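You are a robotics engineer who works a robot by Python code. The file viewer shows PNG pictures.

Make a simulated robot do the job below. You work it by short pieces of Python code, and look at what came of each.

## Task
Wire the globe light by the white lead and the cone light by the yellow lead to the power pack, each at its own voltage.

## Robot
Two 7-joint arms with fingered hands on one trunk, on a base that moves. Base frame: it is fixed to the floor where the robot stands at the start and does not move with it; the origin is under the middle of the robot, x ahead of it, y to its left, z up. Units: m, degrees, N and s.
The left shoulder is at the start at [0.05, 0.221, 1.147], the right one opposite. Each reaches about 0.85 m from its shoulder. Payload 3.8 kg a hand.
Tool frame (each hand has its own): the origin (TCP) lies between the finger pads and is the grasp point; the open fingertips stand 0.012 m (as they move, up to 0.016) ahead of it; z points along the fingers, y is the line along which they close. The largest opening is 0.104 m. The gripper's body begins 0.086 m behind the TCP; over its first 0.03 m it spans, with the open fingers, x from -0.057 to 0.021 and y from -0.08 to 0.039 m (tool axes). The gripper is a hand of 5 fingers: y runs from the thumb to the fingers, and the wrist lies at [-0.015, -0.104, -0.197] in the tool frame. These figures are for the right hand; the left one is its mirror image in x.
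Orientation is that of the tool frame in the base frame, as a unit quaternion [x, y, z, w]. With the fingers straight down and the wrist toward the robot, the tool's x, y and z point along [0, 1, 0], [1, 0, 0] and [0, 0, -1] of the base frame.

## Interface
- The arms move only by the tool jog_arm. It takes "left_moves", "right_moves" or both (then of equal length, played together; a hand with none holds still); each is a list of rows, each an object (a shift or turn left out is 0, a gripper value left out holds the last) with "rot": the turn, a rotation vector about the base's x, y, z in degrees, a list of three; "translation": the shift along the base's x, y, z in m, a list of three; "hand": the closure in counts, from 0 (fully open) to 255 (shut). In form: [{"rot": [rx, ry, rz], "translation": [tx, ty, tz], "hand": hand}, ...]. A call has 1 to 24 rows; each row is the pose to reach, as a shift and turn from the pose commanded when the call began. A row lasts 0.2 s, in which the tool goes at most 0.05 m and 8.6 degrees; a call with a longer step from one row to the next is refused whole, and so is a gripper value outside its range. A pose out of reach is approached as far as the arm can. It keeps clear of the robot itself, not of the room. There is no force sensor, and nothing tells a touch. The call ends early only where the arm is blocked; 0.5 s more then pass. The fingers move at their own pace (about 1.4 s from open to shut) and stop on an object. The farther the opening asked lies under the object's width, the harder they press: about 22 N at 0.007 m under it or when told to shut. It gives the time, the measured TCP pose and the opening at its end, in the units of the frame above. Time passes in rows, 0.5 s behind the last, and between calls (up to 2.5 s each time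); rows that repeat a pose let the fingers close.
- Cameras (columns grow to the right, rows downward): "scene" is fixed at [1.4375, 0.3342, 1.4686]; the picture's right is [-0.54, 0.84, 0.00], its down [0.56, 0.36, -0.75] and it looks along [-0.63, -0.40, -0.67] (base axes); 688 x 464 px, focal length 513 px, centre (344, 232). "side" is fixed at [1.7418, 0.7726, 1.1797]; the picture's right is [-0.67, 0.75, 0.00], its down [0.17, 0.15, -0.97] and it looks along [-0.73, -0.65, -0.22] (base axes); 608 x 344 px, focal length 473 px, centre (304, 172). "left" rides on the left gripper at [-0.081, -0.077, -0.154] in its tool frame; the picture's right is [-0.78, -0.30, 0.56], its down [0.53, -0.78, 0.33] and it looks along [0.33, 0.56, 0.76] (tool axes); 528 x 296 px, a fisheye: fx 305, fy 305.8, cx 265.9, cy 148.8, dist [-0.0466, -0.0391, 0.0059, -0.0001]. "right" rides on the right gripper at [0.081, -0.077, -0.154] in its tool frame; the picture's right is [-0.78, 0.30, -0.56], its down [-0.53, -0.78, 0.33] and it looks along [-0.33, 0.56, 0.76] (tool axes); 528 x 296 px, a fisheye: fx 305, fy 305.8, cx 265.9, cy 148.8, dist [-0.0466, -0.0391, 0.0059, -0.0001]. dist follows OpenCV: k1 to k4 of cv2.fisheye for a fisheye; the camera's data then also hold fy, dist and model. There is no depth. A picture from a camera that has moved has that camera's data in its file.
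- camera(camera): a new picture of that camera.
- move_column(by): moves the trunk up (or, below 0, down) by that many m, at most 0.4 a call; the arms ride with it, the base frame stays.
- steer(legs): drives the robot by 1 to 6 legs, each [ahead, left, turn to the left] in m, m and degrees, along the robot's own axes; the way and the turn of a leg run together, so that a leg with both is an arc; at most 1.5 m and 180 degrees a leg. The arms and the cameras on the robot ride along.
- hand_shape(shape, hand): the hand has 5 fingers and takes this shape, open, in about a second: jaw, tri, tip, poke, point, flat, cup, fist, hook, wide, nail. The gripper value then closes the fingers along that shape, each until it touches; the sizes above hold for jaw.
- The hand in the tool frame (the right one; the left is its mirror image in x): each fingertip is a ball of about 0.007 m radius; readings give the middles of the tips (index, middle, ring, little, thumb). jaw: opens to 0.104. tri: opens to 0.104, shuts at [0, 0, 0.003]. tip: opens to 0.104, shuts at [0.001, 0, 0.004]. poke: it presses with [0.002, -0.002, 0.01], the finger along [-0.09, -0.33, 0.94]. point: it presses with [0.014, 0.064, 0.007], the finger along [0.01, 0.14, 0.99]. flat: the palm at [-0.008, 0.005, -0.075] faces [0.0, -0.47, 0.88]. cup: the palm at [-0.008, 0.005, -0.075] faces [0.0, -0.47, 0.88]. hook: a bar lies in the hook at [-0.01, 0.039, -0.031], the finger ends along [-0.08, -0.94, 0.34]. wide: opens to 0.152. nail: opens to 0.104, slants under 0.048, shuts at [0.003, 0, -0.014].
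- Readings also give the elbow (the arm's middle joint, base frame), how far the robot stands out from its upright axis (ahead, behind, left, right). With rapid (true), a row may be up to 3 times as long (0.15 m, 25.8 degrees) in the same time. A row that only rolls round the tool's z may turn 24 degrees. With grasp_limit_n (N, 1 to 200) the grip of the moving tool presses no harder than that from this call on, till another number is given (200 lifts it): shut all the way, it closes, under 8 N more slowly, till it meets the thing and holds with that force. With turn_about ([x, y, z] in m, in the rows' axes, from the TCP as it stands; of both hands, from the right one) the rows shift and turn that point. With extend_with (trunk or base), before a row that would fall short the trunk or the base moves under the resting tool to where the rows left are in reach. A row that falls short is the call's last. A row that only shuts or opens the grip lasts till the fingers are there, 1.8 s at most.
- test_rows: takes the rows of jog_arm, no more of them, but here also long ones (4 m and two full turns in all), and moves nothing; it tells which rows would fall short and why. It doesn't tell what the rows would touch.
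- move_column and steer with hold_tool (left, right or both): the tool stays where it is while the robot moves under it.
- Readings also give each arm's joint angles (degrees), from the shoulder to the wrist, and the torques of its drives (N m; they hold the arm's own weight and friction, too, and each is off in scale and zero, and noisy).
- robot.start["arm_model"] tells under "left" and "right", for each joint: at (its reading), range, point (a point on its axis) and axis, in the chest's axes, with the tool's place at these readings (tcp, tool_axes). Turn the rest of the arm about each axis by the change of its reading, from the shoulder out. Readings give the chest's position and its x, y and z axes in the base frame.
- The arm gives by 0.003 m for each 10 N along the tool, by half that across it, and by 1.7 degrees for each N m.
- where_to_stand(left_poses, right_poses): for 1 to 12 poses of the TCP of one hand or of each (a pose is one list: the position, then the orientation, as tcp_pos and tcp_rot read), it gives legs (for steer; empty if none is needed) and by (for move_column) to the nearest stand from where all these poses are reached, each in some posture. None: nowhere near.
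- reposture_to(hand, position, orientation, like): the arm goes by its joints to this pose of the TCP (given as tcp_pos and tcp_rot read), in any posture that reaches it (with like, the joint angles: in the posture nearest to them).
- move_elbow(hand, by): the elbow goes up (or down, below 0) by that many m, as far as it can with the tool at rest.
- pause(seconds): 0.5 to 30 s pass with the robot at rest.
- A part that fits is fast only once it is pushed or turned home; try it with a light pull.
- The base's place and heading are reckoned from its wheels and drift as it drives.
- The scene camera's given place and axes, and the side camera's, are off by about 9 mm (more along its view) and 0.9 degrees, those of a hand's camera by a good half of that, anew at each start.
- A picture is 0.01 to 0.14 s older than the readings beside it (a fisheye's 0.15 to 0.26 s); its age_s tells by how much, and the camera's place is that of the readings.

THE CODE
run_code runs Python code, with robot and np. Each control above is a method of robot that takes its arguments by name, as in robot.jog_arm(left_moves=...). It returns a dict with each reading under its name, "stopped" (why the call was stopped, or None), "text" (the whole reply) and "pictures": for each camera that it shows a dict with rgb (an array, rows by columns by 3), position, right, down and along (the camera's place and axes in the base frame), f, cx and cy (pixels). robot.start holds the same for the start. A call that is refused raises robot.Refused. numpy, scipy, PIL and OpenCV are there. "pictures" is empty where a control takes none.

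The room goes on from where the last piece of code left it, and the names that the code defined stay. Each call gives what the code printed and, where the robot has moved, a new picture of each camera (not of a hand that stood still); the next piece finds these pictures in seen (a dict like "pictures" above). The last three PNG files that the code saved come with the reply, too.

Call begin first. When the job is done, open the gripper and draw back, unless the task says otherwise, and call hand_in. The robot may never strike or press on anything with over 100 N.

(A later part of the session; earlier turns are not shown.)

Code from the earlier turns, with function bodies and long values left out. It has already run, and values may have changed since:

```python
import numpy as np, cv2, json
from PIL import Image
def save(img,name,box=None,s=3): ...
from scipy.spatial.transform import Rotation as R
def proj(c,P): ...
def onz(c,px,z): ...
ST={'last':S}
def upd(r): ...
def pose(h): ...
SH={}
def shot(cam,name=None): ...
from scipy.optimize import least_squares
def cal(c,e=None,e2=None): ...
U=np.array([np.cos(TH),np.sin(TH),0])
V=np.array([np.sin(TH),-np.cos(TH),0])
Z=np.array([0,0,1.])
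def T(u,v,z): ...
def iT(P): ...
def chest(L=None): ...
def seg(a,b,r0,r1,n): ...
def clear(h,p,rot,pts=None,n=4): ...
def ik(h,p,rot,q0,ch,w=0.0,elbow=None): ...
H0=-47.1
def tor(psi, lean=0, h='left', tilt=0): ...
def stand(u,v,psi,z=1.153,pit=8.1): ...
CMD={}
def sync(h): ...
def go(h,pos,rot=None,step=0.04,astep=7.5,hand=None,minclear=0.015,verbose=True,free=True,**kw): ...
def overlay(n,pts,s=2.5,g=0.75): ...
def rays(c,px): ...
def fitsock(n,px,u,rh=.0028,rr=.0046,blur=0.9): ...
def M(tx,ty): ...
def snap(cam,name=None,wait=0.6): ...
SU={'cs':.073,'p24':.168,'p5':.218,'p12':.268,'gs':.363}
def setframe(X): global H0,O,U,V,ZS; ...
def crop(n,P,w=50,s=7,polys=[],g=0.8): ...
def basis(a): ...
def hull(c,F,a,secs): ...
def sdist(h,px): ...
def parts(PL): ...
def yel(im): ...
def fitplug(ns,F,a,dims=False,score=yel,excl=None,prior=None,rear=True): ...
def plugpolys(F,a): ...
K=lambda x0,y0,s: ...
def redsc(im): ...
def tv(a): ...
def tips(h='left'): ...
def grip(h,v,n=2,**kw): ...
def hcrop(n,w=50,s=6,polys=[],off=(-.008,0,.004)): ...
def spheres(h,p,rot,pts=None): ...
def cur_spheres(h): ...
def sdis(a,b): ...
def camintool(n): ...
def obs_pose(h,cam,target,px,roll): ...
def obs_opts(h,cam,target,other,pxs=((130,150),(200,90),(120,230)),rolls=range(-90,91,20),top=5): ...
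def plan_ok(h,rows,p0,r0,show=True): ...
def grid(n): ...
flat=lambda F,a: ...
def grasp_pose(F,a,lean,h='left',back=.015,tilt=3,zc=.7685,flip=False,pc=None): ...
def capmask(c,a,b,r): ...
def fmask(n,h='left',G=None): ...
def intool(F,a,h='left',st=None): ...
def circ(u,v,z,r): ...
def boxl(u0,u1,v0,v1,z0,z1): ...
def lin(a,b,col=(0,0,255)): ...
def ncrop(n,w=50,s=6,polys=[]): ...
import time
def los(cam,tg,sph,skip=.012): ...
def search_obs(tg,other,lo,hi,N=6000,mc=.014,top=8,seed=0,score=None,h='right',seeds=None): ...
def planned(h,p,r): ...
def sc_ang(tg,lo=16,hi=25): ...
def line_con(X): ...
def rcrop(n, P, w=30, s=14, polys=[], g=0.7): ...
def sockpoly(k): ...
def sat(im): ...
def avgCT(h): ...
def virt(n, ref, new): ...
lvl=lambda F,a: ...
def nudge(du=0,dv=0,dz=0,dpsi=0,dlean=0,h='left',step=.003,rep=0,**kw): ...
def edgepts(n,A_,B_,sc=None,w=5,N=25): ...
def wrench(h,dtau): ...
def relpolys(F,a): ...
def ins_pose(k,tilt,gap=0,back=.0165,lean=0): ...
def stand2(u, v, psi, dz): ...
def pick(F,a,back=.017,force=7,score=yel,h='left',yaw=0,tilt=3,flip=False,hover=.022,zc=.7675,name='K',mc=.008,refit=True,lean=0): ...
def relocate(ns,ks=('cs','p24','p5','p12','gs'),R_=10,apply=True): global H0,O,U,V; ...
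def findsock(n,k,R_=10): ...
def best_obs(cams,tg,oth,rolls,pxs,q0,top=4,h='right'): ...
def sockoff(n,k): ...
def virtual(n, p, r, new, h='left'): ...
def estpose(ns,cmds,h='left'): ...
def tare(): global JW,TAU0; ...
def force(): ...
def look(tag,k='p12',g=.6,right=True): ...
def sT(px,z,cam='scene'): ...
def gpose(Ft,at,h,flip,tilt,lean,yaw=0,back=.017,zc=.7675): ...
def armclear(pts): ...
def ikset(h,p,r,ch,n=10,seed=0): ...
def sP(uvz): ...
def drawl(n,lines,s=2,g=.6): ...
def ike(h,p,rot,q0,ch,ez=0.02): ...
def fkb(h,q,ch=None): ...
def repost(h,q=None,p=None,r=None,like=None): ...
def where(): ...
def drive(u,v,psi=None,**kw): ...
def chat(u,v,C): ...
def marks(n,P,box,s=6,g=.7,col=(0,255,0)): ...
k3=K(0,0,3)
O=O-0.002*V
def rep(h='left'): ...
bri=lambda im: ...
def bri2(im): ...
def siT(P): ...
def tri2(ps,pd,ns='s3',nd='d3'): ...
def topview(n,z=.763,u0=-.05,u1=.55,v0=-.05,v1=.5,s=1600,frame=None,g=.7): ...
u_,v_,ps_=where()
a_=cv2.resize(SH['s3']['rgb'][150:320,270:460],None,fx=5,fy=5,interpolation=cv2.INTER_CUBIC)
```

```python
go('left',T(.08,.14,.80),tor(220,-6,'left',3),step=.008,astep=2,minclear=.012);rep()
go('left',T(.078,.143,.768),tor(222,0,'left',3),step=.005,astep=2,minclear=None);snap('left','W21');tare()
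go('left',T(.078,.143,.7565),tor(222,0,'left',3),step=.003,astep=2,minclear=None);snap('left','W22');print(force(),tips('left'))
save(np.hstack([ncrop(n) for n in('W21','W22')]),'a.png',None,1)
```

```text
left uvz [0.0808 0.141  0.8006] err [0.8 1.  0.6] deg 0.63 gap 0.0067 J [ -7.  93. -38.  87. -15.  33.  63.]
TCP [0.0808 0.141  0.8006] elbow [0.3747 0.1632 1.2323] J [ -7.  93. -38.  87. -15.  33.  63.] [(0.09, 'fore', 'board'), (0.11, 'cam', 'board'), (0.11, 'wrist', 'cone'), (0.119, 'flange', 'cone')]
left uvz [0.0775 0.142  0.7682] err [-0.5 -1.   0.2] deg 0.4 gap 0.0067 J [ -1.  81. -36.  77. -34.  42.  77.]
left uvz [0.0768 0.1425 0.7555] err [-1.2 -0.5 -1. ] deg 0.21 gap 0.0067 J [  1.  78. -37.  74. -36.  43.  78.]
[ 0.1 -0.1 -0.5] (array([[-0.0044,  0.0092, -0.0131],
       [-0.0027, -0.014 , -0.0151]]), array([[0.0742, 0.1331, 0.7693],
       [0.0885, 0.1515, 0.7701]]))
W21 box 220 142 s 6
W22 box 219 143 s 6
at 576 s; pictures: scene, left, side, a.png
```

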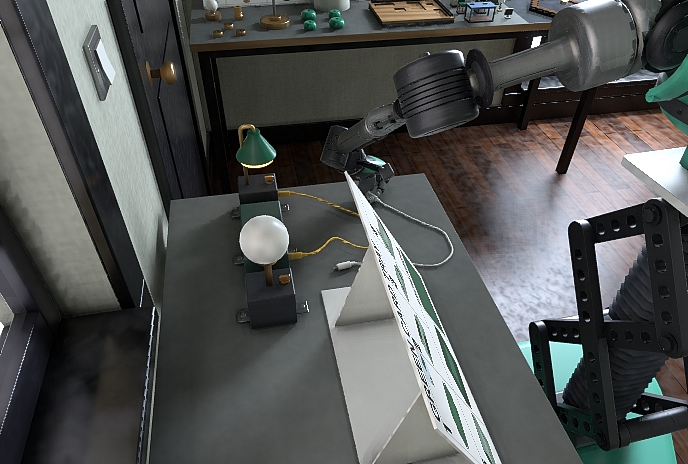

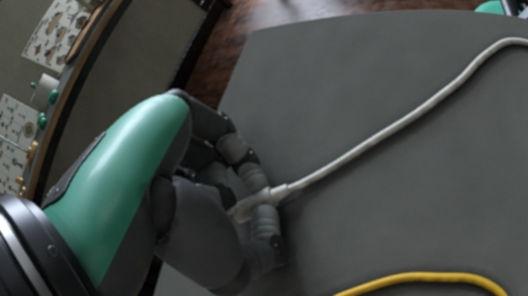

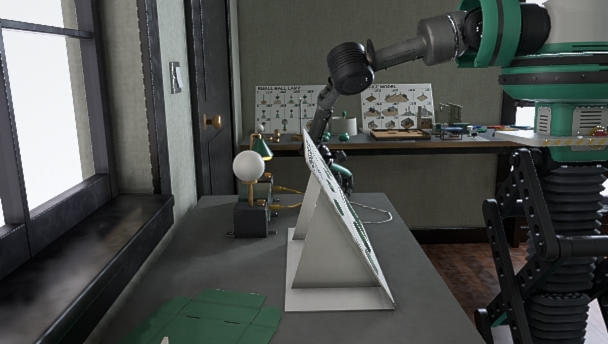

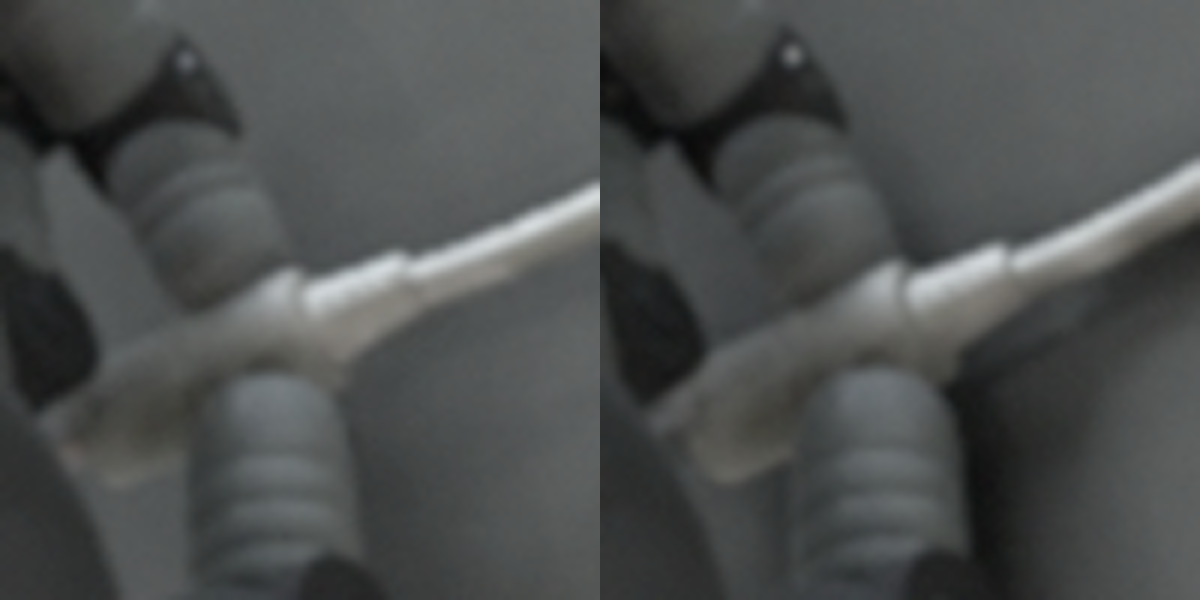

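```python
nudge(dz=-1.5);grip('left',196);snap('left','W23')
p0,r0=CMD['left']
go('left',p0+.03*Z,r0,step=.006,minclear=None);snap('left','W24')
go('left',T(.12,.16,.92),r0,step=.025,minclear=.012);snap('left','W25');rep()
save(np.hstack([ncrop(n) for n in('W23','W24')]),'a.png',None,1)
Image.fromarray(topview('W25',s=1300)).save('b.png')
```

```text
left uvz [0.0767 0.1425 0.7556] err [-0.9 -0.4  0.9] deg 0.15 gap 0.0067 J [  1.  78. -37.  74. -37.  43.  78.]
gap 0.0243 [[-0.0036  0.0191 -0.0139]
 [-0.0026 -0.0199 -0.0149]] [[0.067  0.1265 0.7699]
 [0.0923 0.1562 0.7689]]
left uvz [0.079  0.1428 0.7847] err [ 1.3 -0.1 -0. ] deg 0.15 gap 0.0246 J [ -2.  84. -36.  80. -31.  41.  78.]
left uvz [0.1194 0.1601 0.9189] err [-0.6  0.1 -1.1] deg 0.2 gap 0.0246 J [  2. 117. -53.  98.   4.  44.  60.]
TCP [0.1189 0.1599 0.919 ] elbow [0.3771 0.1413 1.3531] J [  2. 117. -53.  98.   4.  44.  61.] [(0.115, 'wrist', 'board'), (0.119, 'cam', 'board'), (0.133, 'fore', 'board'), (0.134, 'flange', 'board')]
W23 box 219 142 s 6
W24 box 221 142 s 6
at 583 s; pictures: scene, left, side, a.png, b.png
```

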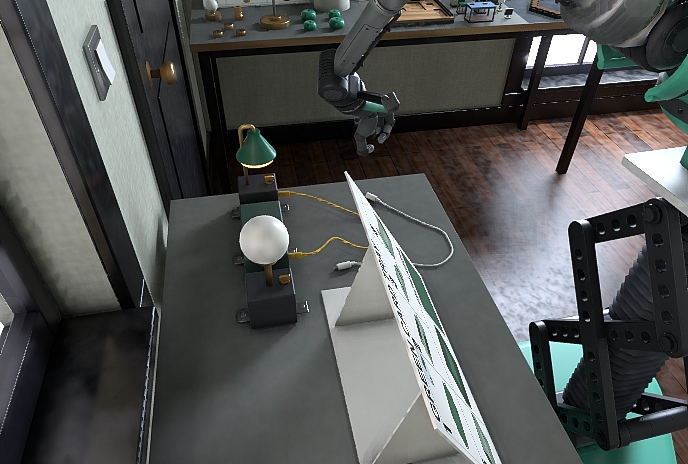

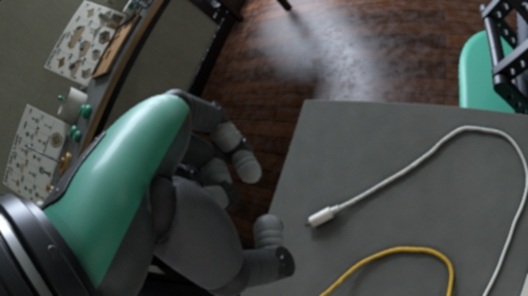

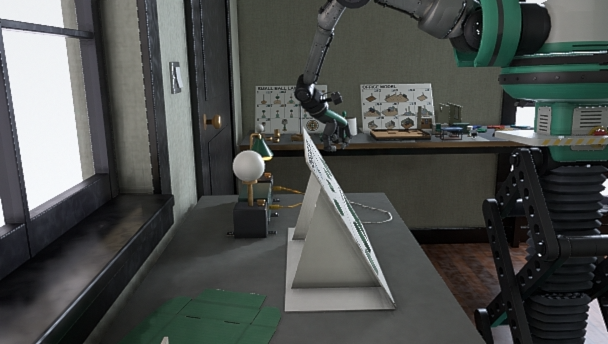

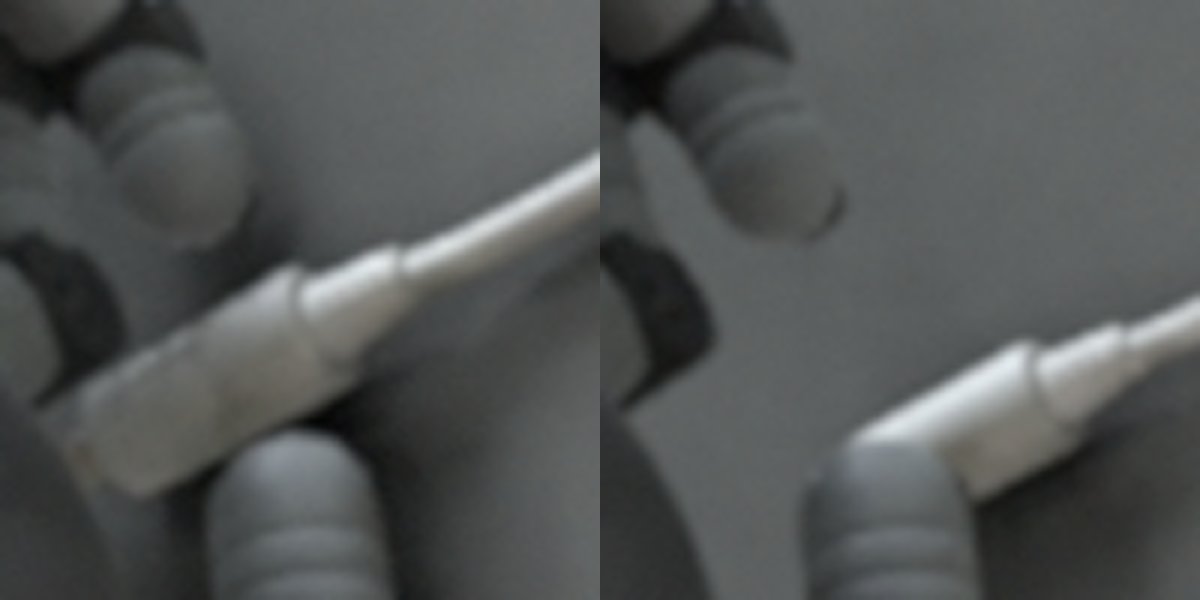

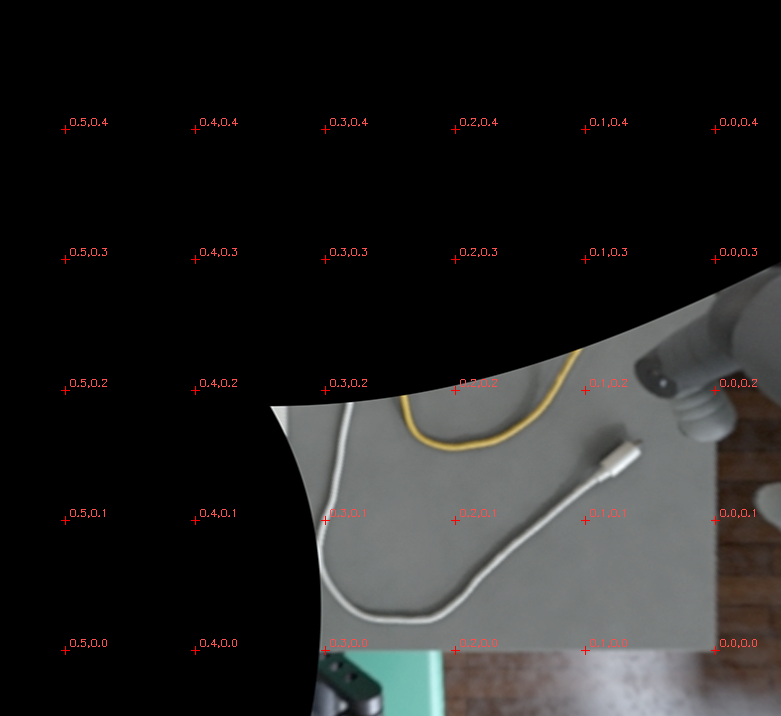

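```python
go('left',T(.13,.13,1.02),CMD['left'][1],step=.03,minclear=.02)
u_,v_,ps_=where()
drive(.25,-.62);rep()
```

```text
left uvz [0.1315 0.1309 1.0201] err [1.5 0.9 0.1] deg 0.14 gap 0.0246 J [ 11. 135. -56. 110.   9.  49.  65.]
[[0.14230205433900006, -0.2752923198572613, 0]] (np.float64(0.2455624918772216), np.float64(-0.6217666479714575), np.float64(-87.58609715122529)) None []
TCP [-0.0227 -0.1376  1.0207] elbow [ 0.2515 -0.1729  1.4307] J [ 11. 135. -55. 110.   9.  49.  65.] [(0.407, 'wrist', 'board'), (0.425, 'fore', 'board'), (0.428, 'wrist', 'cone'), (0.431, 'flange', 'board')]
at 586 s; pictures: scene, right, left, side
```

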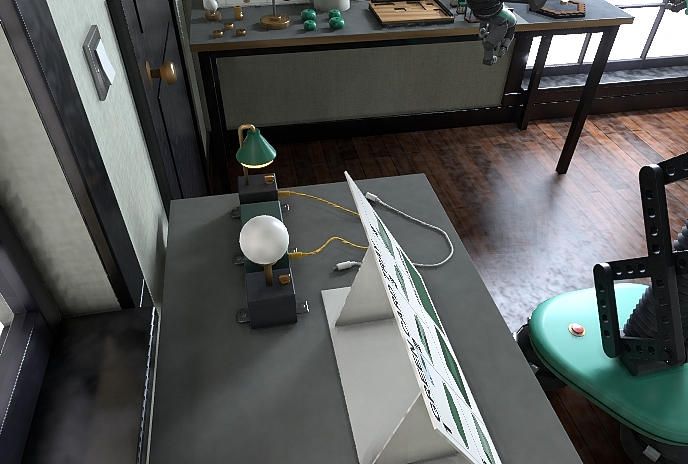

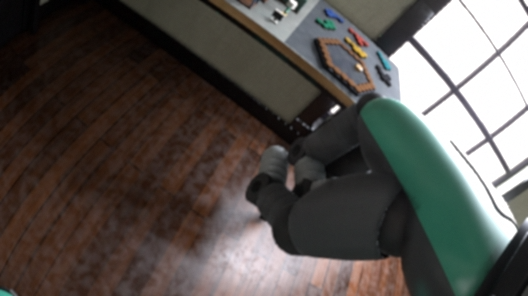

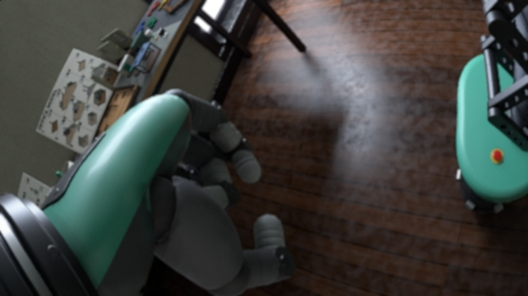

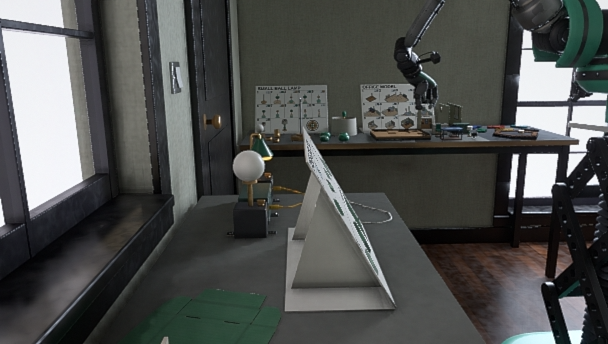

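```python
for tilt in(0,5,10,15,20):
    for lean in(-10,0,10):
        p,r=ins_pose('gs',tilt,0,.0145,lean);print(tilt,lean,[c for c in clear('left',p,r,None,12) if c[2]!='table'][:4])
t0=time.time()
for (u,ps) in((.04,0),(.0,10),(.1,0),(-.04,0)):
    ch=stand2(u,-.26,ps,.09)
    for nm,(p,r) in(('pick',gpose(np.array([.28,.27,.767]),np.array([.1,.99,0]),'left',False,3,0)),('gs',ins_pose('gs',10,0,.0145))):
        q,e,pts=ik('left',p,r,np.array([40,10,-30,70,-20,-100,95.]),ch)
        print(u,ps,nm,round(e,1),np.round(q),np.round(iT(pts[3]),2),round(armclear(pts),3))
```

```text
0 -10 [(-0.008, 'palm', 'gsw'), (-0.007, 'idx', 'gbase'), (-0.003, 'thumb', 'gbase'), (-0.0, 'idx', 'gsw')]
0 0 [(-0.0, 'idx', 'gbase'), (0.0, 'palm', 'gsw'), (0.002, 'thumb', 'gbase'), (0.005, 'idx', 'gsw')]
0 10 [(0.003, 'curl', 'board'), (0.006, 'idx', 'gbase'), (0.006, 'thumb', 'gbase'), (0.009, 'palm', 'gsw')]
5 -10 [(-0.01, 'palm', 'gsw'), (-0.007, 'idx', 'gbase'), (-0.004, 'idx', 'gsw'), (-0.001, 'thumb', 'gbase')]
5 0 [(-0.001, 'palm', 'gsw'), (0.0, 'idx', 'gbase'), (0.003, 'idx', 'gsw'), (0.004, 'thumb', 'gbase')]
5 10 [(0.005, 'curl', 'board'), (0.006, 'thumb', 'gbase'), (0.007, 'idx', 'gbase'), (0.009, 'palm', 'gsw')]
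10 -10 [(-0.011, 'palm', 'gsw'), (-0.006, 'idx', 'gsw'), (-0.005, 'idx', 'gbase'), (0.002, 'thumb', 'gbase')]
10 0 [(-0.001, 'palm', 'gsw'), (0.001, 'idx', 'gbase'), (0.002, 'idx', 'gsw'), (0.005, 'thumb', 'gbase')]
10 10 [(0.006, 'thumb', 'gbase'), (0.007, 'curl', 'board'), (0.007, 'idx', 'gbase'), (0.009, 'palm', 'gsw')]
15 -10 [(-0.011, 'palm', 'gsw'), (-0.007, 'idx', 'gsw'), (-0.004, 'idx', 'gbase'), (-0.0, 'thumb', 'pack')]
15 0 [(-0.001, 'palm', 'gsw'), (0.002, 'idx', 'gbase'), (0.002, 'idx', 'gsw'), (0.004, 'thumb', 'pack')]
15 10 [(0.005, 'thumb', 'gbase'), (0.008, 'idx', 'gbase'), (0.009, 'curl', 'board'), (0.009, 'palm', 'gsw')]
20 -10 [(-0.011, 'palm', 'gsw'), (-0.007, 'idx', 'gsw'), (-0.005, 'idx', 'gbase'), (-0.005, 'thumb', 'pack')]
20 0 [(-0.001, 'palm', 'gsw'), (0.0, 'thumb', 'pack'), (0.002, 'idx', 'gbase'), (0.002, 'idx', 'gsw')]
20 10 [(0.005, 'thumb', 'gbase'), (0.006, 'thumb', 'pack'), (0.008, 'idx', 'gbase'), (0.009, 'palm', 'gsw')]
0.04 0 pick 0.0 [  34.    3.  -26.   56.  -20. -101.  114.] [ 0.26 -0.06  1.01] 0.095
0.04 0 gs 3.2 [ 63.   2. -52.  11.   1. -80. 112.] [0.25 0.03 1.11] 0.064
0.0 10 pick 0.0 [ 47.   0. -44.  40.  -6. -94. 116.] [ 0.24 -0.06  1.04] 0.095
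0.0 10 gs 31.6 [ 62.  -6. -26.  11. -28. -74. 107.] [ 0.23 -0.01  1.12] 0.067
0.1 0 pick 0.0 [  39.   -1.  -35.   50.  -14. -103.  121.] [ 0.3  -0.04  1.02] 0.095
0.1 0 gs 7.9 [ 62.  -5. -39.  11. -12. -84. 115.] [0.28 0.03 1.11] 0.054
-0.04 0 pick 0.0 [ 32.  11. -22.  60. -18. -98. 108.] [ 0.23 -0.07  1.  ] 0.095
-0.04 0 gs 4.2 [ 63.   9. -45.  11.  -3. -74. 107.] [0.2  0.03 1.11] 0.075
at 586 s; pictures: none, as the robot has not moved
```

```python
t0=time.time()
pI=ins_pose('gs',10,0,.0145,4);pK=gpose(np.array([.28,.27,.767]),np.array([.1,.99,0]),'left',False,3,4)
def best_obs2(cams,tg,oth,rolls,pxs,q0,ch,top=2,h='right'):
    best=[]
    for cam in cams:
      for ro in rolls:
        for px in pxs:
            p,r=obs_pose(h,T(*cam),tg,px,ro)
            if min(clear(h,p,r,None,1)[0][0],sdis(spheres(h,p,r),oth))<.015:continue
            q,e,pts=ik(h,p,r,np.array(q0,float),ch)
            if e<.5:best.append((round(min(clear(h,p,r,pts,1)[0][0],sdis(spheres(h,p,r,pts),oth)),3),cam,ro,px,np.round(q),p,r))
    best.sort(key=lambda b:-b[0])
    for b in best[:top]:print('    obs',b[:5],iT(b[5]))
    return best
for (u,v,ps,dz) in((.02,-.22,0,.03),(.02,-.22,0,.08),(-.04,-.22,0,.03),(.02,-.24,-10,.03),(.08,-.22,0,.03)):
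    ch=stand2(u,v,ps,dz)
    for nm,(p,r) in(('pick',pK),('gs',pI)):
        q,e,pts=ik('left',p,r,np.array([40,10,-30,70,-20,-100,95.]),ch)
        print(u,v,ps,dz,nm,round(e,1),np.round(q),np.round(iT(pts[3]),2),round(armclear(pts),3))
    oth=spheres('left',p,r,pts)
    best_obs2([(-.02,.27,.85),(.02,.275,.845),(-.04,.29,.86)],T(.363,.35,.801),oth,(-160,-140,-120),((130,130),(90,160)),[42,8,-56,65,-61,55,-67],ch)
print(time.time()-t0)
```

```text
0.02 -0.22 0 0.03 pick 0.0 [  21.    6.  -18.   89.  -31. -111.  104.] [ 0.26 -0.08  0.9 ] 0.091
0.02 -0.22 0 0.03 gs 0.0 [  38.   16.  -23.   71.  -22. -104.  100.] [ 0.31 -0.    0.95] 0.043
    obs (0.073, (-0.04, 0.29, 0.86), -140, (90, 160), array([ 40.,  28., -56.,  90., -71.,  57., -36.])) [0.1236 0.2148 0.8791]
    obs (0.069, (-0.04, 0.29, 0.86), -140, (130, 130), array([ 36.,  26., -51.,  91., -73.,  50., -35.])) [0.1309 0.2393 0.892 ]
0.02 -0.22 0 0.08 pick 0.0 [  22.    9.  -25.   77.  -22. -105.  113.] [ 0.28 -0.07  0.96] 0.104
0.02 -0.22 0 0.08 gs 0.0 [ 39.  13. -26.  57. -21. -95. 106.] [ 0.29 -0.    1.01] 0.051
    obs (0.073, (-0.04, 0.29, 0.86), -140, (90, 160), array([ 39.,  25., -60.,  78., -65.,  57., -47.])) [0.1236 0.2148 0.8791]
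    obs (0.069, (-0.04, 0.29, 0.86), -140, (130, 130), array([ 36.,  23., -57.,  79., -64.,  49., -47.])) [0.1309 0.2393 0.892 ]
-0.04 -0.22 0 0.03 pick 0.0 [  20.   14.  -15.   91.  -24. -109.  102.] [ 0.24 -0.08  0.91] 0.098
-0.04 -0.22 0 0.03 gs 0.0 [  38.   21.  -21.   70.  -19. -100.   97.] [ 0.28 -0.01  0.96] 0.055
    obs (0.073, (-0.04, 0.29, 0.86), -140, (90, 160), array([ 44.,  20., -61.,  85., -73.,  52., -33.])) [0.1236 0.2148 0.8791]
    obs (0.069, (-0.04, 0.29, 0.86), -140, (130, 130), array([ 44.,  21., -63.,  86., -70.,  41., -33.])) [0.1309 0.2393 0.892 ]
0.02 -0.24 -10 0.03 pick 0.0 [  16.   12.  -10.   94.  -27. -113.  105.] [ 0.27 -0.07  0.9 ] 0.087
0.02 -0.24 -10 0.03 gs 0.0 [  32.   24.  -14.   77.  -20. -106.  100.] [ 0.31 -0.    0.95] 0.041
    obs (0.073, (-0.04, 0.29, 0.86), -140, (90, 160), array([ 51.,  14., -65.,  74., -66.,  62., -42.])) [0.1236 0.2148 0.8791]
    obs (0.069, (-0.04, 0.29, 0.86), -140, (130, 130), array([ 47.,  14., -62.,  75., -66.,  54., -41.])) [0.1309 0.2393 0.892 ]
0.08 -0.22 0 0.03 pick 0.0 [  23.   -2.  -21.   86.  -37. -113.  106.] [ 0.28 -0.07  0.91] 0.091
0.08 -0.22 0 0.03 gs 0.0 [  39.    8.  -25.   70.  -27. -107.  102.] [0.33 0.   0.95] 0.035
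    obs (0.073, (-0.04, 0.29, 0.86), -140, (90, 160), array([ 33.,  32., -45.,  93., -72.,  65., -38.])) [0.1236 0.2148 0.8791]
    obs (0.069, (-0.04, 0.29, 0.86), -140, (130, 130), array([ 30.,  31., -42.,  94., -72.,  57., -37.])) [0.1309 0.2393 0.892 ]
17.844670057296753
at 586 s; pictures: none, as the robot has not moved
```

```python
ch=stand2(-.03,-.225,0,.09)
q,e,pts=ik('left',T(.12,.17,1.0),tor(60,0,'left',-5),np.array([22,5,-14,110,-40,-100,60.]),ch);print(q,e)
repost('left',q);rep()
drive(*where()[:2],0)
drive(-.03,-.42);rep()
drive(-.03,-.235);rep()
snap('left','X0');shot('scene','s1');shot('side','d1')
c=cal(SH['X0']);im=cv2.resize(SH['X0']['rgb'],None,fx=3,fy=3,interpolation=cv2.INTER_CUBIC)
for k_ in SU:cv2.circle(im,tuple(np.round((np.array(proj(c,T(SU[k_],.357,ZS)))+.5)*3-.5).astype(int)),6,(255,0,0),1)
Image.fromarray(im).save('b.png')
```

```text
[   9.2436  -21.      -18.0236  125.5927  -56.8798 -113.       43.5338] 17.928137920311006
left [-0.1417 -0.4496  0.9917] [  97.   44. -103.  126.   64. -105.  141.] None
TCP [-0.1417 -0.4496  0.9917] elbow [ 0.0076 -0.2088  1.2516] J [  97.   44. -103.  126.   64. -105.  141.] [(0.546, 'elbow', 'board'), (0.571, 'upper', 'board'), (0.581, 'elbow', 'cone'), (0.581, 'fore', 'board')]
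[[0, 0, 87.58609715122529]] (np.float64(0.2462906343326271), np.float64(-0.6190317241032967), np.float64(-1.8860971512252718)) None []
[[0.20801735481338796, -0.2695902852773025, 0]] (np.float64(-0.025518700030686604), np.float64(-0.41963095742229223), np.float64(-1.7860971512252775)) None []
TCP [ 0.1156 -0.0182  0.9915] elbow [ 0.3684 -0.1479  1.2517] J [  97.   44. -103.  126.   64. -105.  141.] [(0.285, 'idx', 'board'), (0.287, 'curl', 'board'), (0.305, 'palm', 'board'), (0.344, 'thumb', 'board')]
STOPPED: stopped in leg 1: the robot was blocked (the scanner: something stands in the base's way); the commanded pose is now the measured one
[[0.1846809291607644, 0.0012754969243372327, 0]] (np.float64(-0.0287140460448057), np.float64(-0.2611853523590717), np.float64(-2.186097151225283)) stopped in leg 1: the robot was blocked (the scanner: something stands in the base's way); the commanded pose is now the measured one []
TCP [0.1104 0.1386 0.9903] elbow [0.3637 0.007  1.253 ] J [  97.   44. -103.  126.   64. -105.  141.] [(0.202, 'curl', 'board'), (0.206, 'idx', 'board'), (0.211, 'idx', 'cone'), (0.218, 'palm', 'board')]
at 603 s; pictures: scene, right, left, side, b.png
```

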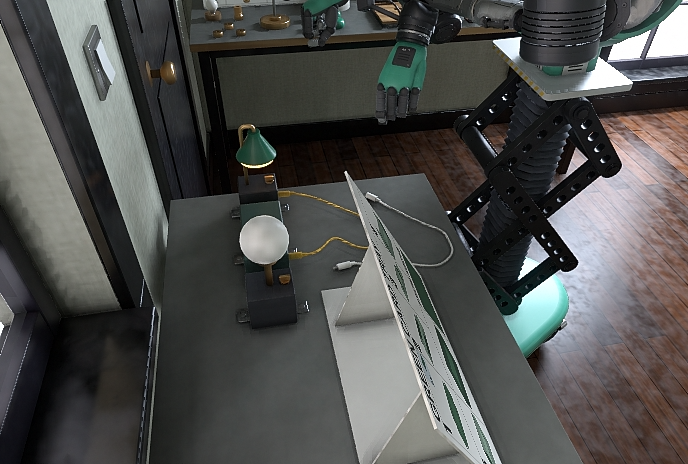

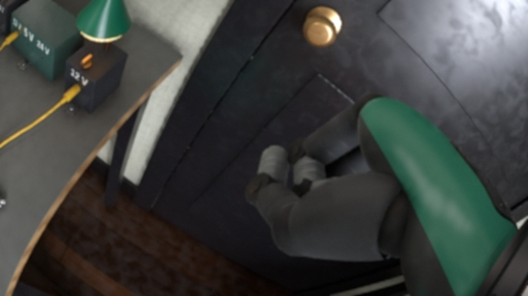

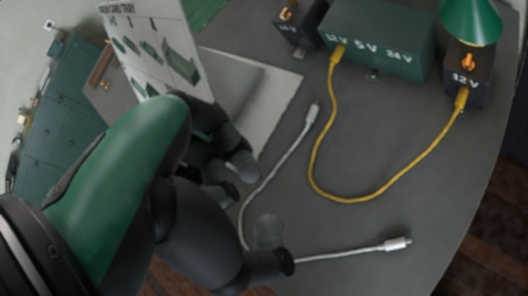

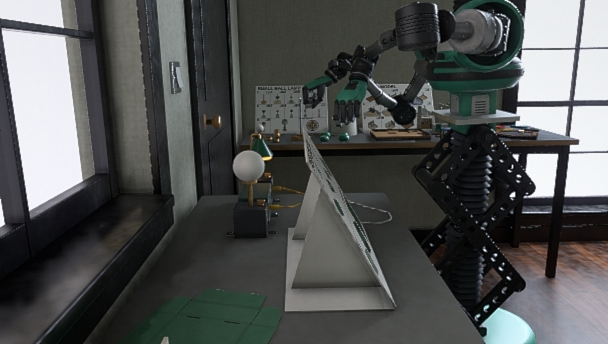

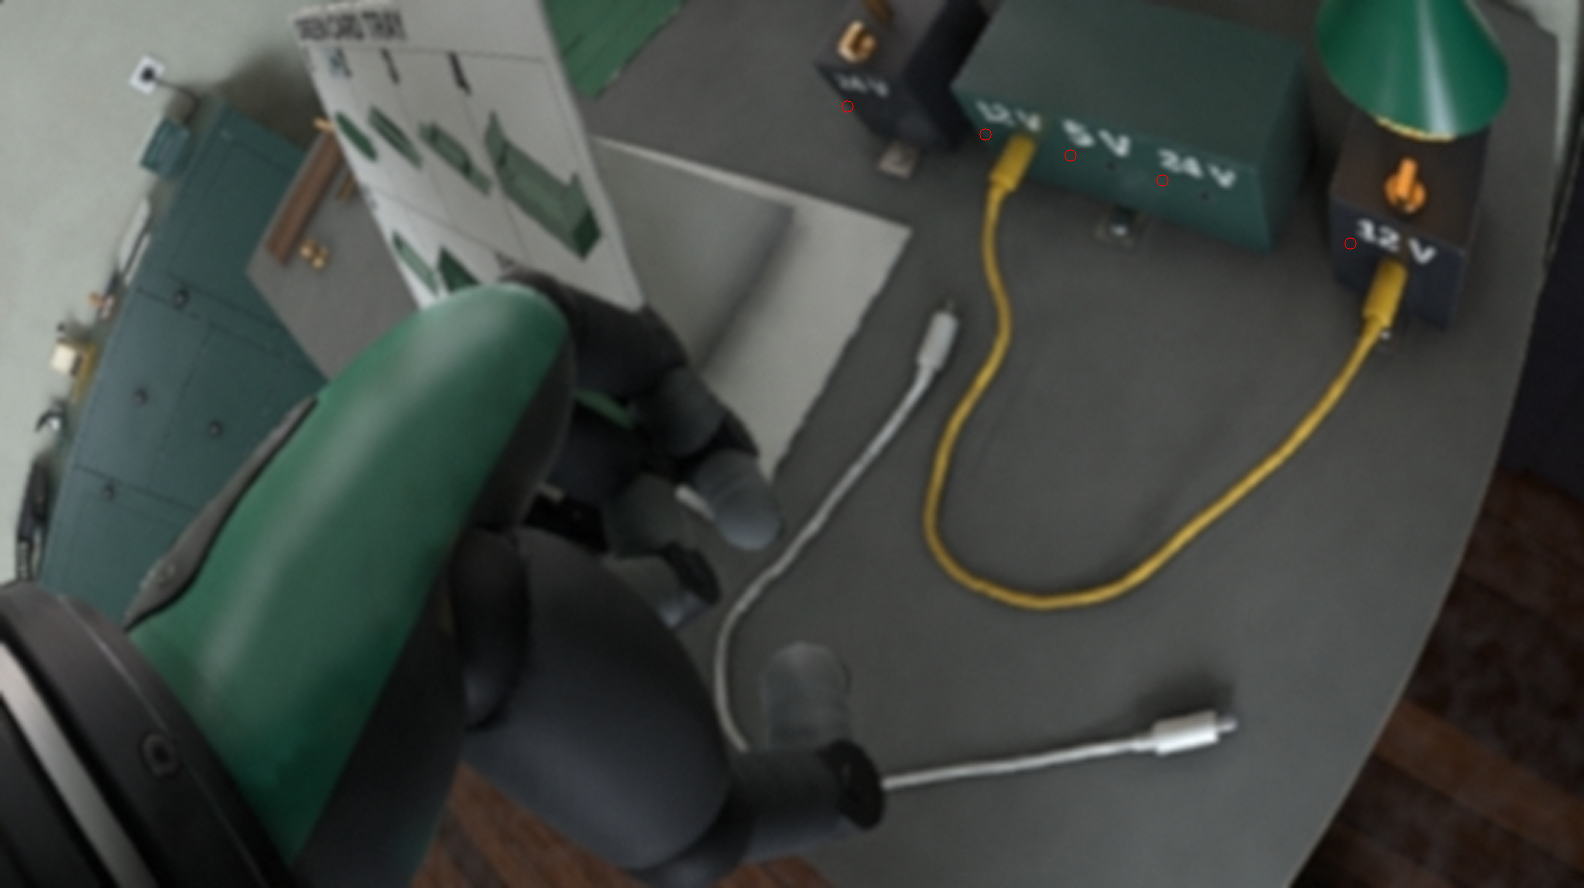

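```python
def coarse(n,obs):
    global O,U,V,H0
    c=cal(SH[n]);C0=T(.2,.357,0)
    def res(x):return np.concatenate([proj(c,C0+R.from_rotvec(Z*x[2]).apply(T(*P)-C0)+x[0]*U+x[1]*V)-np.array(px) for P,px in obs])
    s=least_squares(res,np.zeros(3),x_scale=.001);x=s.x;print(x[:2]*1000,np.degrees(x[2]),np.round(s.fun,1))
    Rz=R.from_rotvec(Z*x[2]);O=C0+Rz.apply(O-C0)+x[0]*U+x[1]*V;U=Rz.apply(U);V=Rz.apply(V);H0+=np.degrees(x[2])
coarse('X0',[((.218,.357,ZS),k3(1110,167)),((.168,.357,ZS),k3(1205,195)),((.331,.303,.763),k3(910,230)),((.073,.332,ZS),k3(1380,315)),((.268,.332,ZS),k3(1004,182))])
print(where());rep()
ch=chest()
pI=ins_pose('gs',10,0,.0145,4);pK=gpose(np.array([.28,.27,.767]),np.array([.1,.99,0]),'left',False,3,4)
for dz in(0,-.04,-.07):
  c2=stand2(*where(),.09+dz)
  for nm,(p,r) in(('pick',pK),('gs',pI),('view',(T(.2,.2,.88),tor(70,0,'left',10)))):
    q,e,pts=ik('left',p,r,np.array([40,10,-30,70,-20,-100,95.]),c2)
    print(dz,nm,round(e,1),np.round(q),np.round(iT(pts[3]),2),round(armclear(pts),3))
print(iT(ch[0]),iT(stand2(*where(),.09)[0]))
```

```text
[-23.145    0.0369] -1.2319999156259103 [ 0.6 -0.6  0.4 -0.  -0.2  0.9 -0.5  0.3 -0.3 -0.6]
(np.float64(-0.018813813758838015), np.float64(-0.25665948123984467), np.float64(-0.9540972355993631))
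TCP [0.1288 0.1401 0.9903] elbow [0.3792 0.003  1.253 ] J [  97.   44. -103.  126.   64. -105.  141.] [(0.186, 'curl', 'board'), (0.188, 'idx', 'board'), (0.203, 'palm', 'board'), (0.215, 'idx', 'cone')]
0 pick 0.0 [ 28.  11. -23.  66. -19. -98. 112.] [ 0.24 -0.08  0.99] 0.104
0 gs 0.0 [ 50.  12. -27.  33. -20. -83. 107.] [0.24 0.   1.06] 0.065
0 view 0.0 [  17.   10.  -28.  104.  -34. -113.   82.] [ 0.24 -0.13  0.97] 0.173
-0.04 pick 0.0 [  27.   12.  -20.   77.  -21. -105.  108.] [ 0.25 -0.08  0.94] 0.104
-0.04 gs 0.0 [ 46.  16. -24.  52. -20. -93. 101.] [ 0.27 -0.01  1.  ] 0.058
-0.04 view 0.0 [  16.    2.  -21.  110.  -46. -113.   70.] [ 0.2  -0.13  0.92] 0.136
-0.07 pick 0.0 [  27.   11.  -16.   84.  -25. -109.  102.] [ 0.25 -0.08  0.91] 0.097
-0.07 gs 0.0 [ 46.  18. -22.  62. -20. -99.  98.] [ 0.28 -0.01  0.97] 0.055
-0.07 view 0.0 [  17.   -4.  -18.  115.  -53. -113.   62.] [ 0.17 -0.13  0.89] 0.11
[-0.02   -0.2727  1.2464] [-0.0186 -0.2709  1.243 ]
at 603 s; pictures: none, as the robot has not moved
```

```python
go('left',T(.14,.16,.94),tor(62,0,'left',0),step=.03,minclear=.02)
r=upd(robot.move_elbow(hand='left',by=-0.25));sync('left');rep()
r=upd(robot.move_column(by=-0.04));sync('left');sync('right');rep()
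ns=[]
for i,(P_,ps,tl) in enumerate([((.17,.19,.86),65,5),((.21,.20,.83),75,10),((.24,.22,.83),85,12),((.22,.19,.82),60,20),((.17,.19,.83),80,0)]):
    go('left',T(*P_),tor(ps,0,'left',tl),step=.03,minclear=.012);snap('left','X%d'%(i+1));ns.append('X%d'%(i+1))
relocate(ns,('p24','p5','gs'),R_=6)
Image.fromarray(np.vstack([np.hstack([SH[n]['rgb'] for n in ns[:3]]),np.hstack([SH[n]['rgb'] for n in ns[2:]])])).save('b.png')
```

```text
left uvz [0.1393 0.1593 0.9416] err [-0.7 -0.7  1.6] deg 0.16 gap 0.0246 J [  92.   40. -107.  118.   58. -105.  142.]
TCP [0.1388 0.1592 0.9416] elbow [ 0.3678 -0.0026  1.1626] J [  73.   41.  -87.  118.   46. -115.  134.] [(0.161, 'curl', 'board'), (0.166, 'idx', 'board'), (0.178, 'palm', 'board'), (0.186, 'idx', 'cone')]
TCP [0.1403 0.1595 0.9019] elbow [0.3708 0.0041 1.1246] J [  75.   42.  -88.  120.   46. -115.  136.] [(0.151, 'curl', 'board'), (0.16, 'idx', 'board'), (0.166, 'palm', 'board'), (0.178, 'idx', 'cone')]
left uvz [0.1697 0.1877 0.8586] err [-0.3 -2.3 -1.4] deg 0.41 gap 0.0246 J [  77.   41.  -96.  111.   42. -110.  137.]
left uvz [0.2101 0.2004 0.8306] err [0.1 0.4 0.6] deg 0.31 gap 0.0246 J [  73.   40.  -97.  103.   40. -112.  142.]
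left uvz [0.2392 0.2213 0.8304] err [-0.8  1.3  0.4] deg 0.18 gap 0.0246 J [  74.   38.  -96.   93.   44. -113.  144.]
left uvz [0.2202 0.1897 0.8202] err [ 0.2 -0.3  0.2] deg 0.19 gap 0.0246 J [  75.   41. -109.  109.   26. -110.  139.]
left uvz [0.1717 0.1883 0.8289] err [ 1.7 -1.7 -1.1] deg 0.37 gap 0.0246 J [  71.   38.  -91.  103.   48. -110.  146.]
obs [('X3', 'p24'), ('X4', 'p24'), ('X4', 'p5')]
du,dv mm [-0.9712 -0.142 ] dth -0.18644725300068185 dz 0.1434530505849632 sd [0.5661 0.6467 7.5249 0.3866] rms 0.042084173830265845 max 0.0670807332094796
at 615 s; pictures: scene, right, left, side, b.png
```

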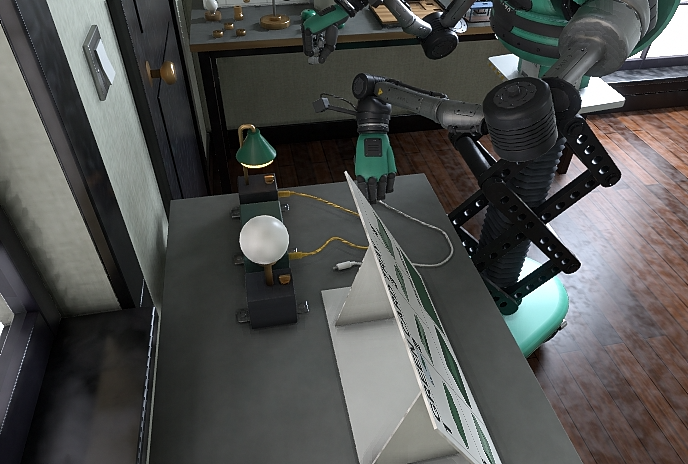

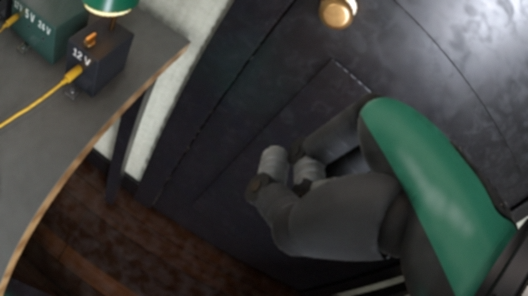

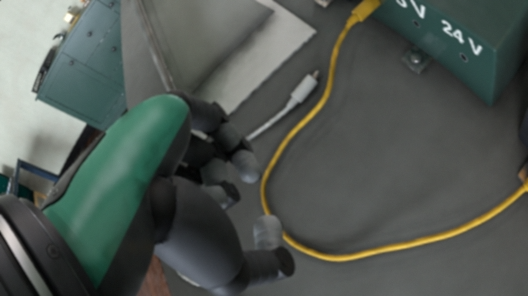

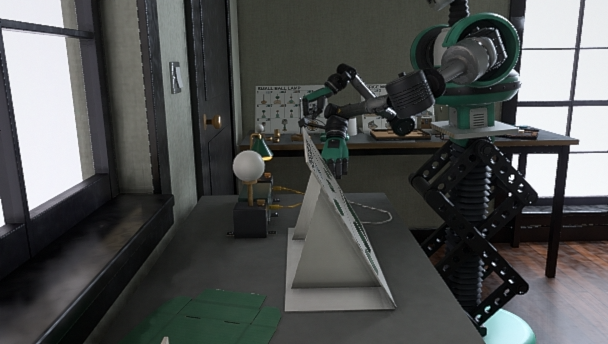

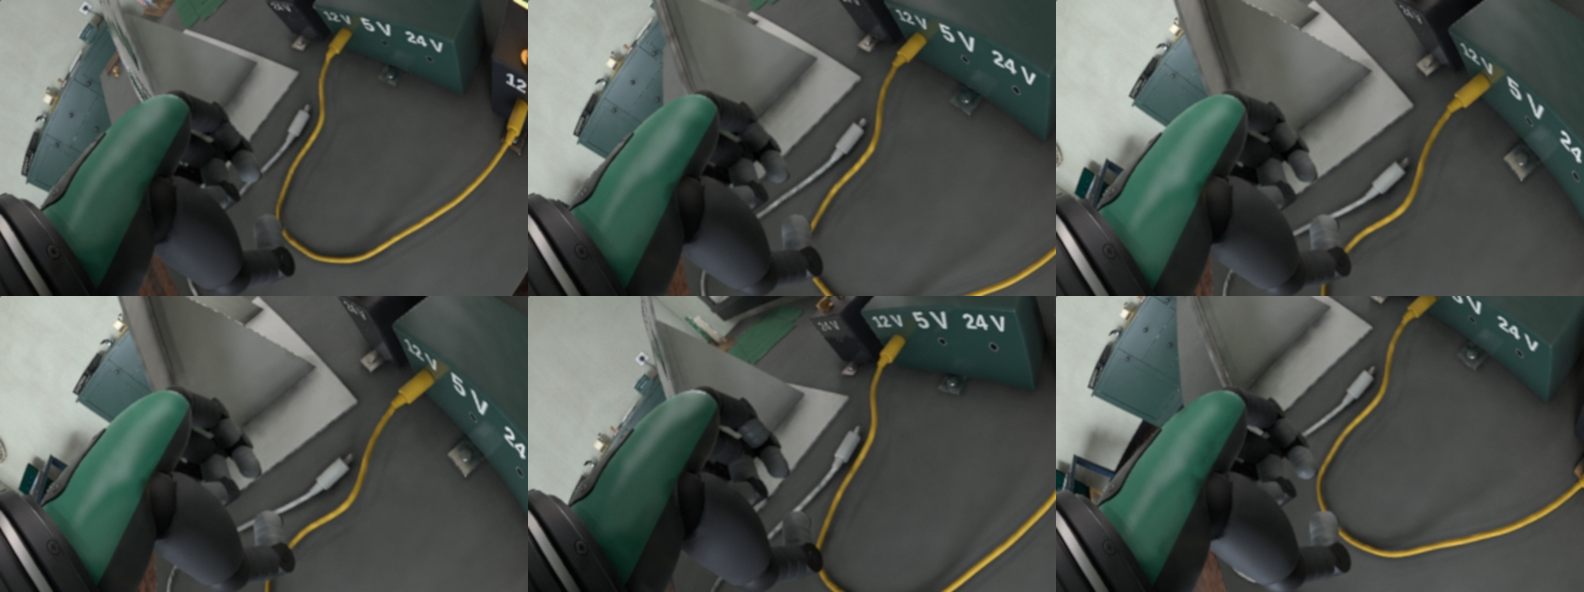

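```python
from scipy.ndimage import map_coordinates, gaussian_filter
ns=['X1','X2','X3','X4','X5']
def cordfit(ns,score,vs,urange,zr=(.762,.815)):
    ims={n:gaussian_filter(score(SH[n]['rgb']),.7) for n in ns};out=[]
    for v in vs:
        uu,zz=np.meshgrid(np.arange(*urange,.0005),np.arange(*zr,.0005));P=O+uu[...,None]*U+v*V+zz[...,None]*Z;S=[]
        for n in ns:
            q=proj(cal(SH[n]),P.reshape(-1,3));S.append(map_coordinates(ims[n],[q[:,1],q[:,0]],order=1,cval=0))
        S=np.sort(np.array(S),0)[1:].mean(0);i=S.argmax();out.append((uu.ravel()[i],v,zz.ravel()[i],S[i]))
    return np.array(out)
YC=cordfit(['X0']+ns+['W17','W25'][:0],yel,np.arange(.18,.345,.015),(.2,.3));print(YC)
Fa=onz(cal(SH['X3']),(1398-1056,167),.772);Ra=onz(cal(SH['X3']),(1378-1056,186),.768);aa=(Fa-Ra)/np.linalg.norm(Fa-Ra)
def brc(im):
    f=im.astype(float);return np.minimum(f.min(2),120)
Fa,aa,_=fitplug(ns,Fa,aa,score=brc);print(iT(Fa),tv(aa))
Image.fromarray(np.hstack([crop(n,Fa-.01*aa,26,7,plugpolys(Fa,aa)) for n in ns])).save('a.png')
```

```text
[[ 0.2395  0.18    0.7635 64.116 ]
 [ 0.2455  0.195   0.7625 76.1782]
 [ 0.242   0.21    0.7735 85.4051]
 [ 0.237   0.225   0.782  88.6798]
 [ 0.235   0.24    0.7845 95.9025]
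 [ 0.226   0.255   0.799  94.5149]
 [ 0.2385  0.27    0.7935 76.4453]
 [ 0.2505  0.285   0.797  70.5773]
 [ 0.284   0.3     0.768  71.4145]
 [ 0.2525  0.315   0.8145 83.4072]
 [ 0.2725  0.33    0.7945 96.1178]]
[0.2786 0.263  0.7688] [ 0.3203  0.9307 -0.1764]
X1 box 272 94 s 7
X2 box 296 109 s 7
X3 box 308 150 s 7
X4 box 294 122 s 7
X5 box 279 60 s 7
at 615 s; pictures: a.png
```

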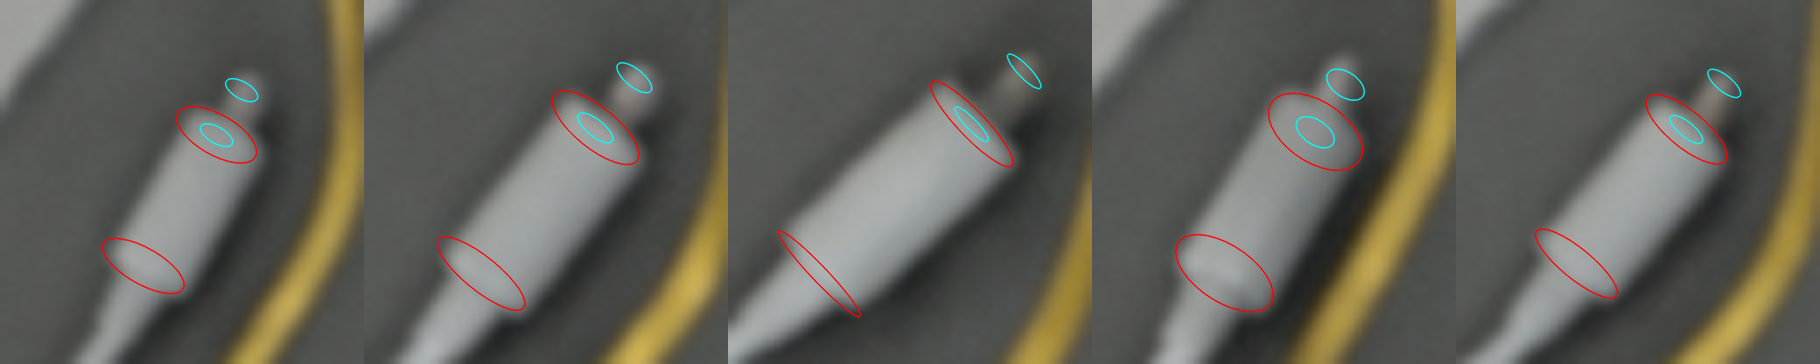

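```python
ch=chest();pI=ins_pose('gs',10,0,.0145,4)
q,e,pts=ik('left',*pI,np.array(ST['last']['left_joint angles']),ch);print(np.round(q),e,iT(pts[3]),armclear(pts))
oth=spheres('left',*pI,pts)
bo=best_obs2([(-.02,.28,.85),(.01,.28,.845),(.04,.285,.84)],T(.363,.35,.801),oth,(-150,-140,-130),((130,130),(90,160)),[42,8,-56,65,-61,55,-67],ch,top=10)
```

```text
[ 73.  30. -95.  50.  41. -87. 126.] 0.0004114983023266035 [0.3153 0.0287 1.1   ] 0.045729909347714856
    obs (0.073, (-0.02, 0.28, 0.85), -130, (90, 160), array([ 48.,  13., -62.,  67., -61.,  56., -37.])) [0.1461 0.2189 0.8882]
    obs (0.065, (-0.02, 0.28, 0.85), -140, (90, 160), array([ 46.,  13., -63.,  69., -66.,  53., -44.])) [0.1456 0.2102 0.8719]
    obs (0.062, (-0.02, 0.28, 0.85), -140, (130, 130), array([ 43.,  13., -61.,  70., -65.,  45., -45.])) [0.1518 0.2348 0.885 ]
    obs (0.06, (0.01, 0.28, 0.845), -140, (90, 160), array([ 47.,   8., -64.,  64., -67.,  51., -45.])) [0.1766 0.2126 0.8674]
    obs (0.059, (0.01, 0.28, 0.845), -130, (90, 160), array([ 48.,   7., -63.,  62., -62.,  54., -38.])) [0.1769 0.2214 0.8838]
    obs (0.057, (-0.02, 0.28, 0.85), -150, (130, 130), array([ 41.,  13., -61.,  70., -68.,  43., -54.])) [0.1516 0.2263 0.8711]
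    obs (0.052, (0.01, 0.28, 0.845), -150, (130, 130), array([ 42.,   8., -62.,  65., -69.,  41., -55.])) [0.1823 0.2288 0.8667]
    obs (0.049, (-0.02, 0.28, 0.85), -130, (130, 130), array([ 45.,  12., -60.,  68., -61.,  47., -37.])) [0.1514 0.2456 0.8971]
    obs (0.048, (0.01, 0.28, 0.845), -140, (130, 130), array([ 44.,   7., -61.,  65., -65.,  43., -46.])) [0.1824 0.2374 0.8805]
    obs (0.048, (0.04, 0.285, 0.84), -140, (90, 160), array([ 48.,   2., -64.,  56., -66.,  51., -47.])) [0.2067 0.2181 0.863 ]
at 615 s; pictures: none, as the robot has not moved
```

```python
go('left',T(.24,.21,.85),tor(85,0,'left',5),step=.03,minclear=.012)
OB=obs_pose('right',T(.0,.28,.845),T(.363,.35,.801),(100,150),-137)
pre=OB[0]-.42*U+.04*Z-.04*V
q,e,pts=ik('right',pre,OB[1],np.array([33,40,-41,72,-47,81,-76.]),chest());print(np.round(q),e,iT(pre),iT(pose('right')[0]))
go('right',T(-.27,.16,.95),None,step=.04,minclear=.03)
repost('right',p=pre,r=OB[1],like=q)
go('right',OB[0]-.2*U,OB[1],step=.04,minclear=.02);rep('right')
snap('right','X6');save(SH['X6']['rgb'],'b.png',None,3)
Image.fromarray(rcrop('X6',Fa-.01*aa,50,10,plugpolys(Fa,aa))).save('a.png')
```

```text
left uvz [0.2413 0.2107 0.8497] err [ 1.3  0.7 -0.3] deg 0.25 gap 0.0246 J [  74.   44.  -92.  100.   47. -111.  142.]
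[ 25.  56. -31.  79. -46.  88. -59.] 0.0009748616083123547 [-0.252   0.1805  0.9168] [-0.1778  0.2297  0.9679]
right uvz [-0.2692  0.1599  0.9491] err [ 0.8 -0.1 -0.9] deg 0.31 gap 0.0002 J [ -4.  33.   8. 139.  34. -79.  18.]
right [-0.2532  0.1794  0.9173] [ 24.  56. -29.  79. -47.  88. -58.] None
right uvz [-0.0288  0.2197  0.8787] err [ 3.1 -0.8  1.9] deg 0.19 gap 0.0002 J [ 33.  32. -43.  78. -63.  69. -48.]
TCP [-0.0288  0.2197  0.8787] elbow [-0.38   -0.0846  0.9844] J [ 33.  32. -43.  78. -63.  69. -48.] [(0.151, 'thumb', 'cone'), (0.162, 'thumb', 'cbase'), (0.166, 'idx', 'cbase'), (0.169, 'idx', 'cone')]
at 623 s; pictures: scene, right, left, side, b.png, a.png
```

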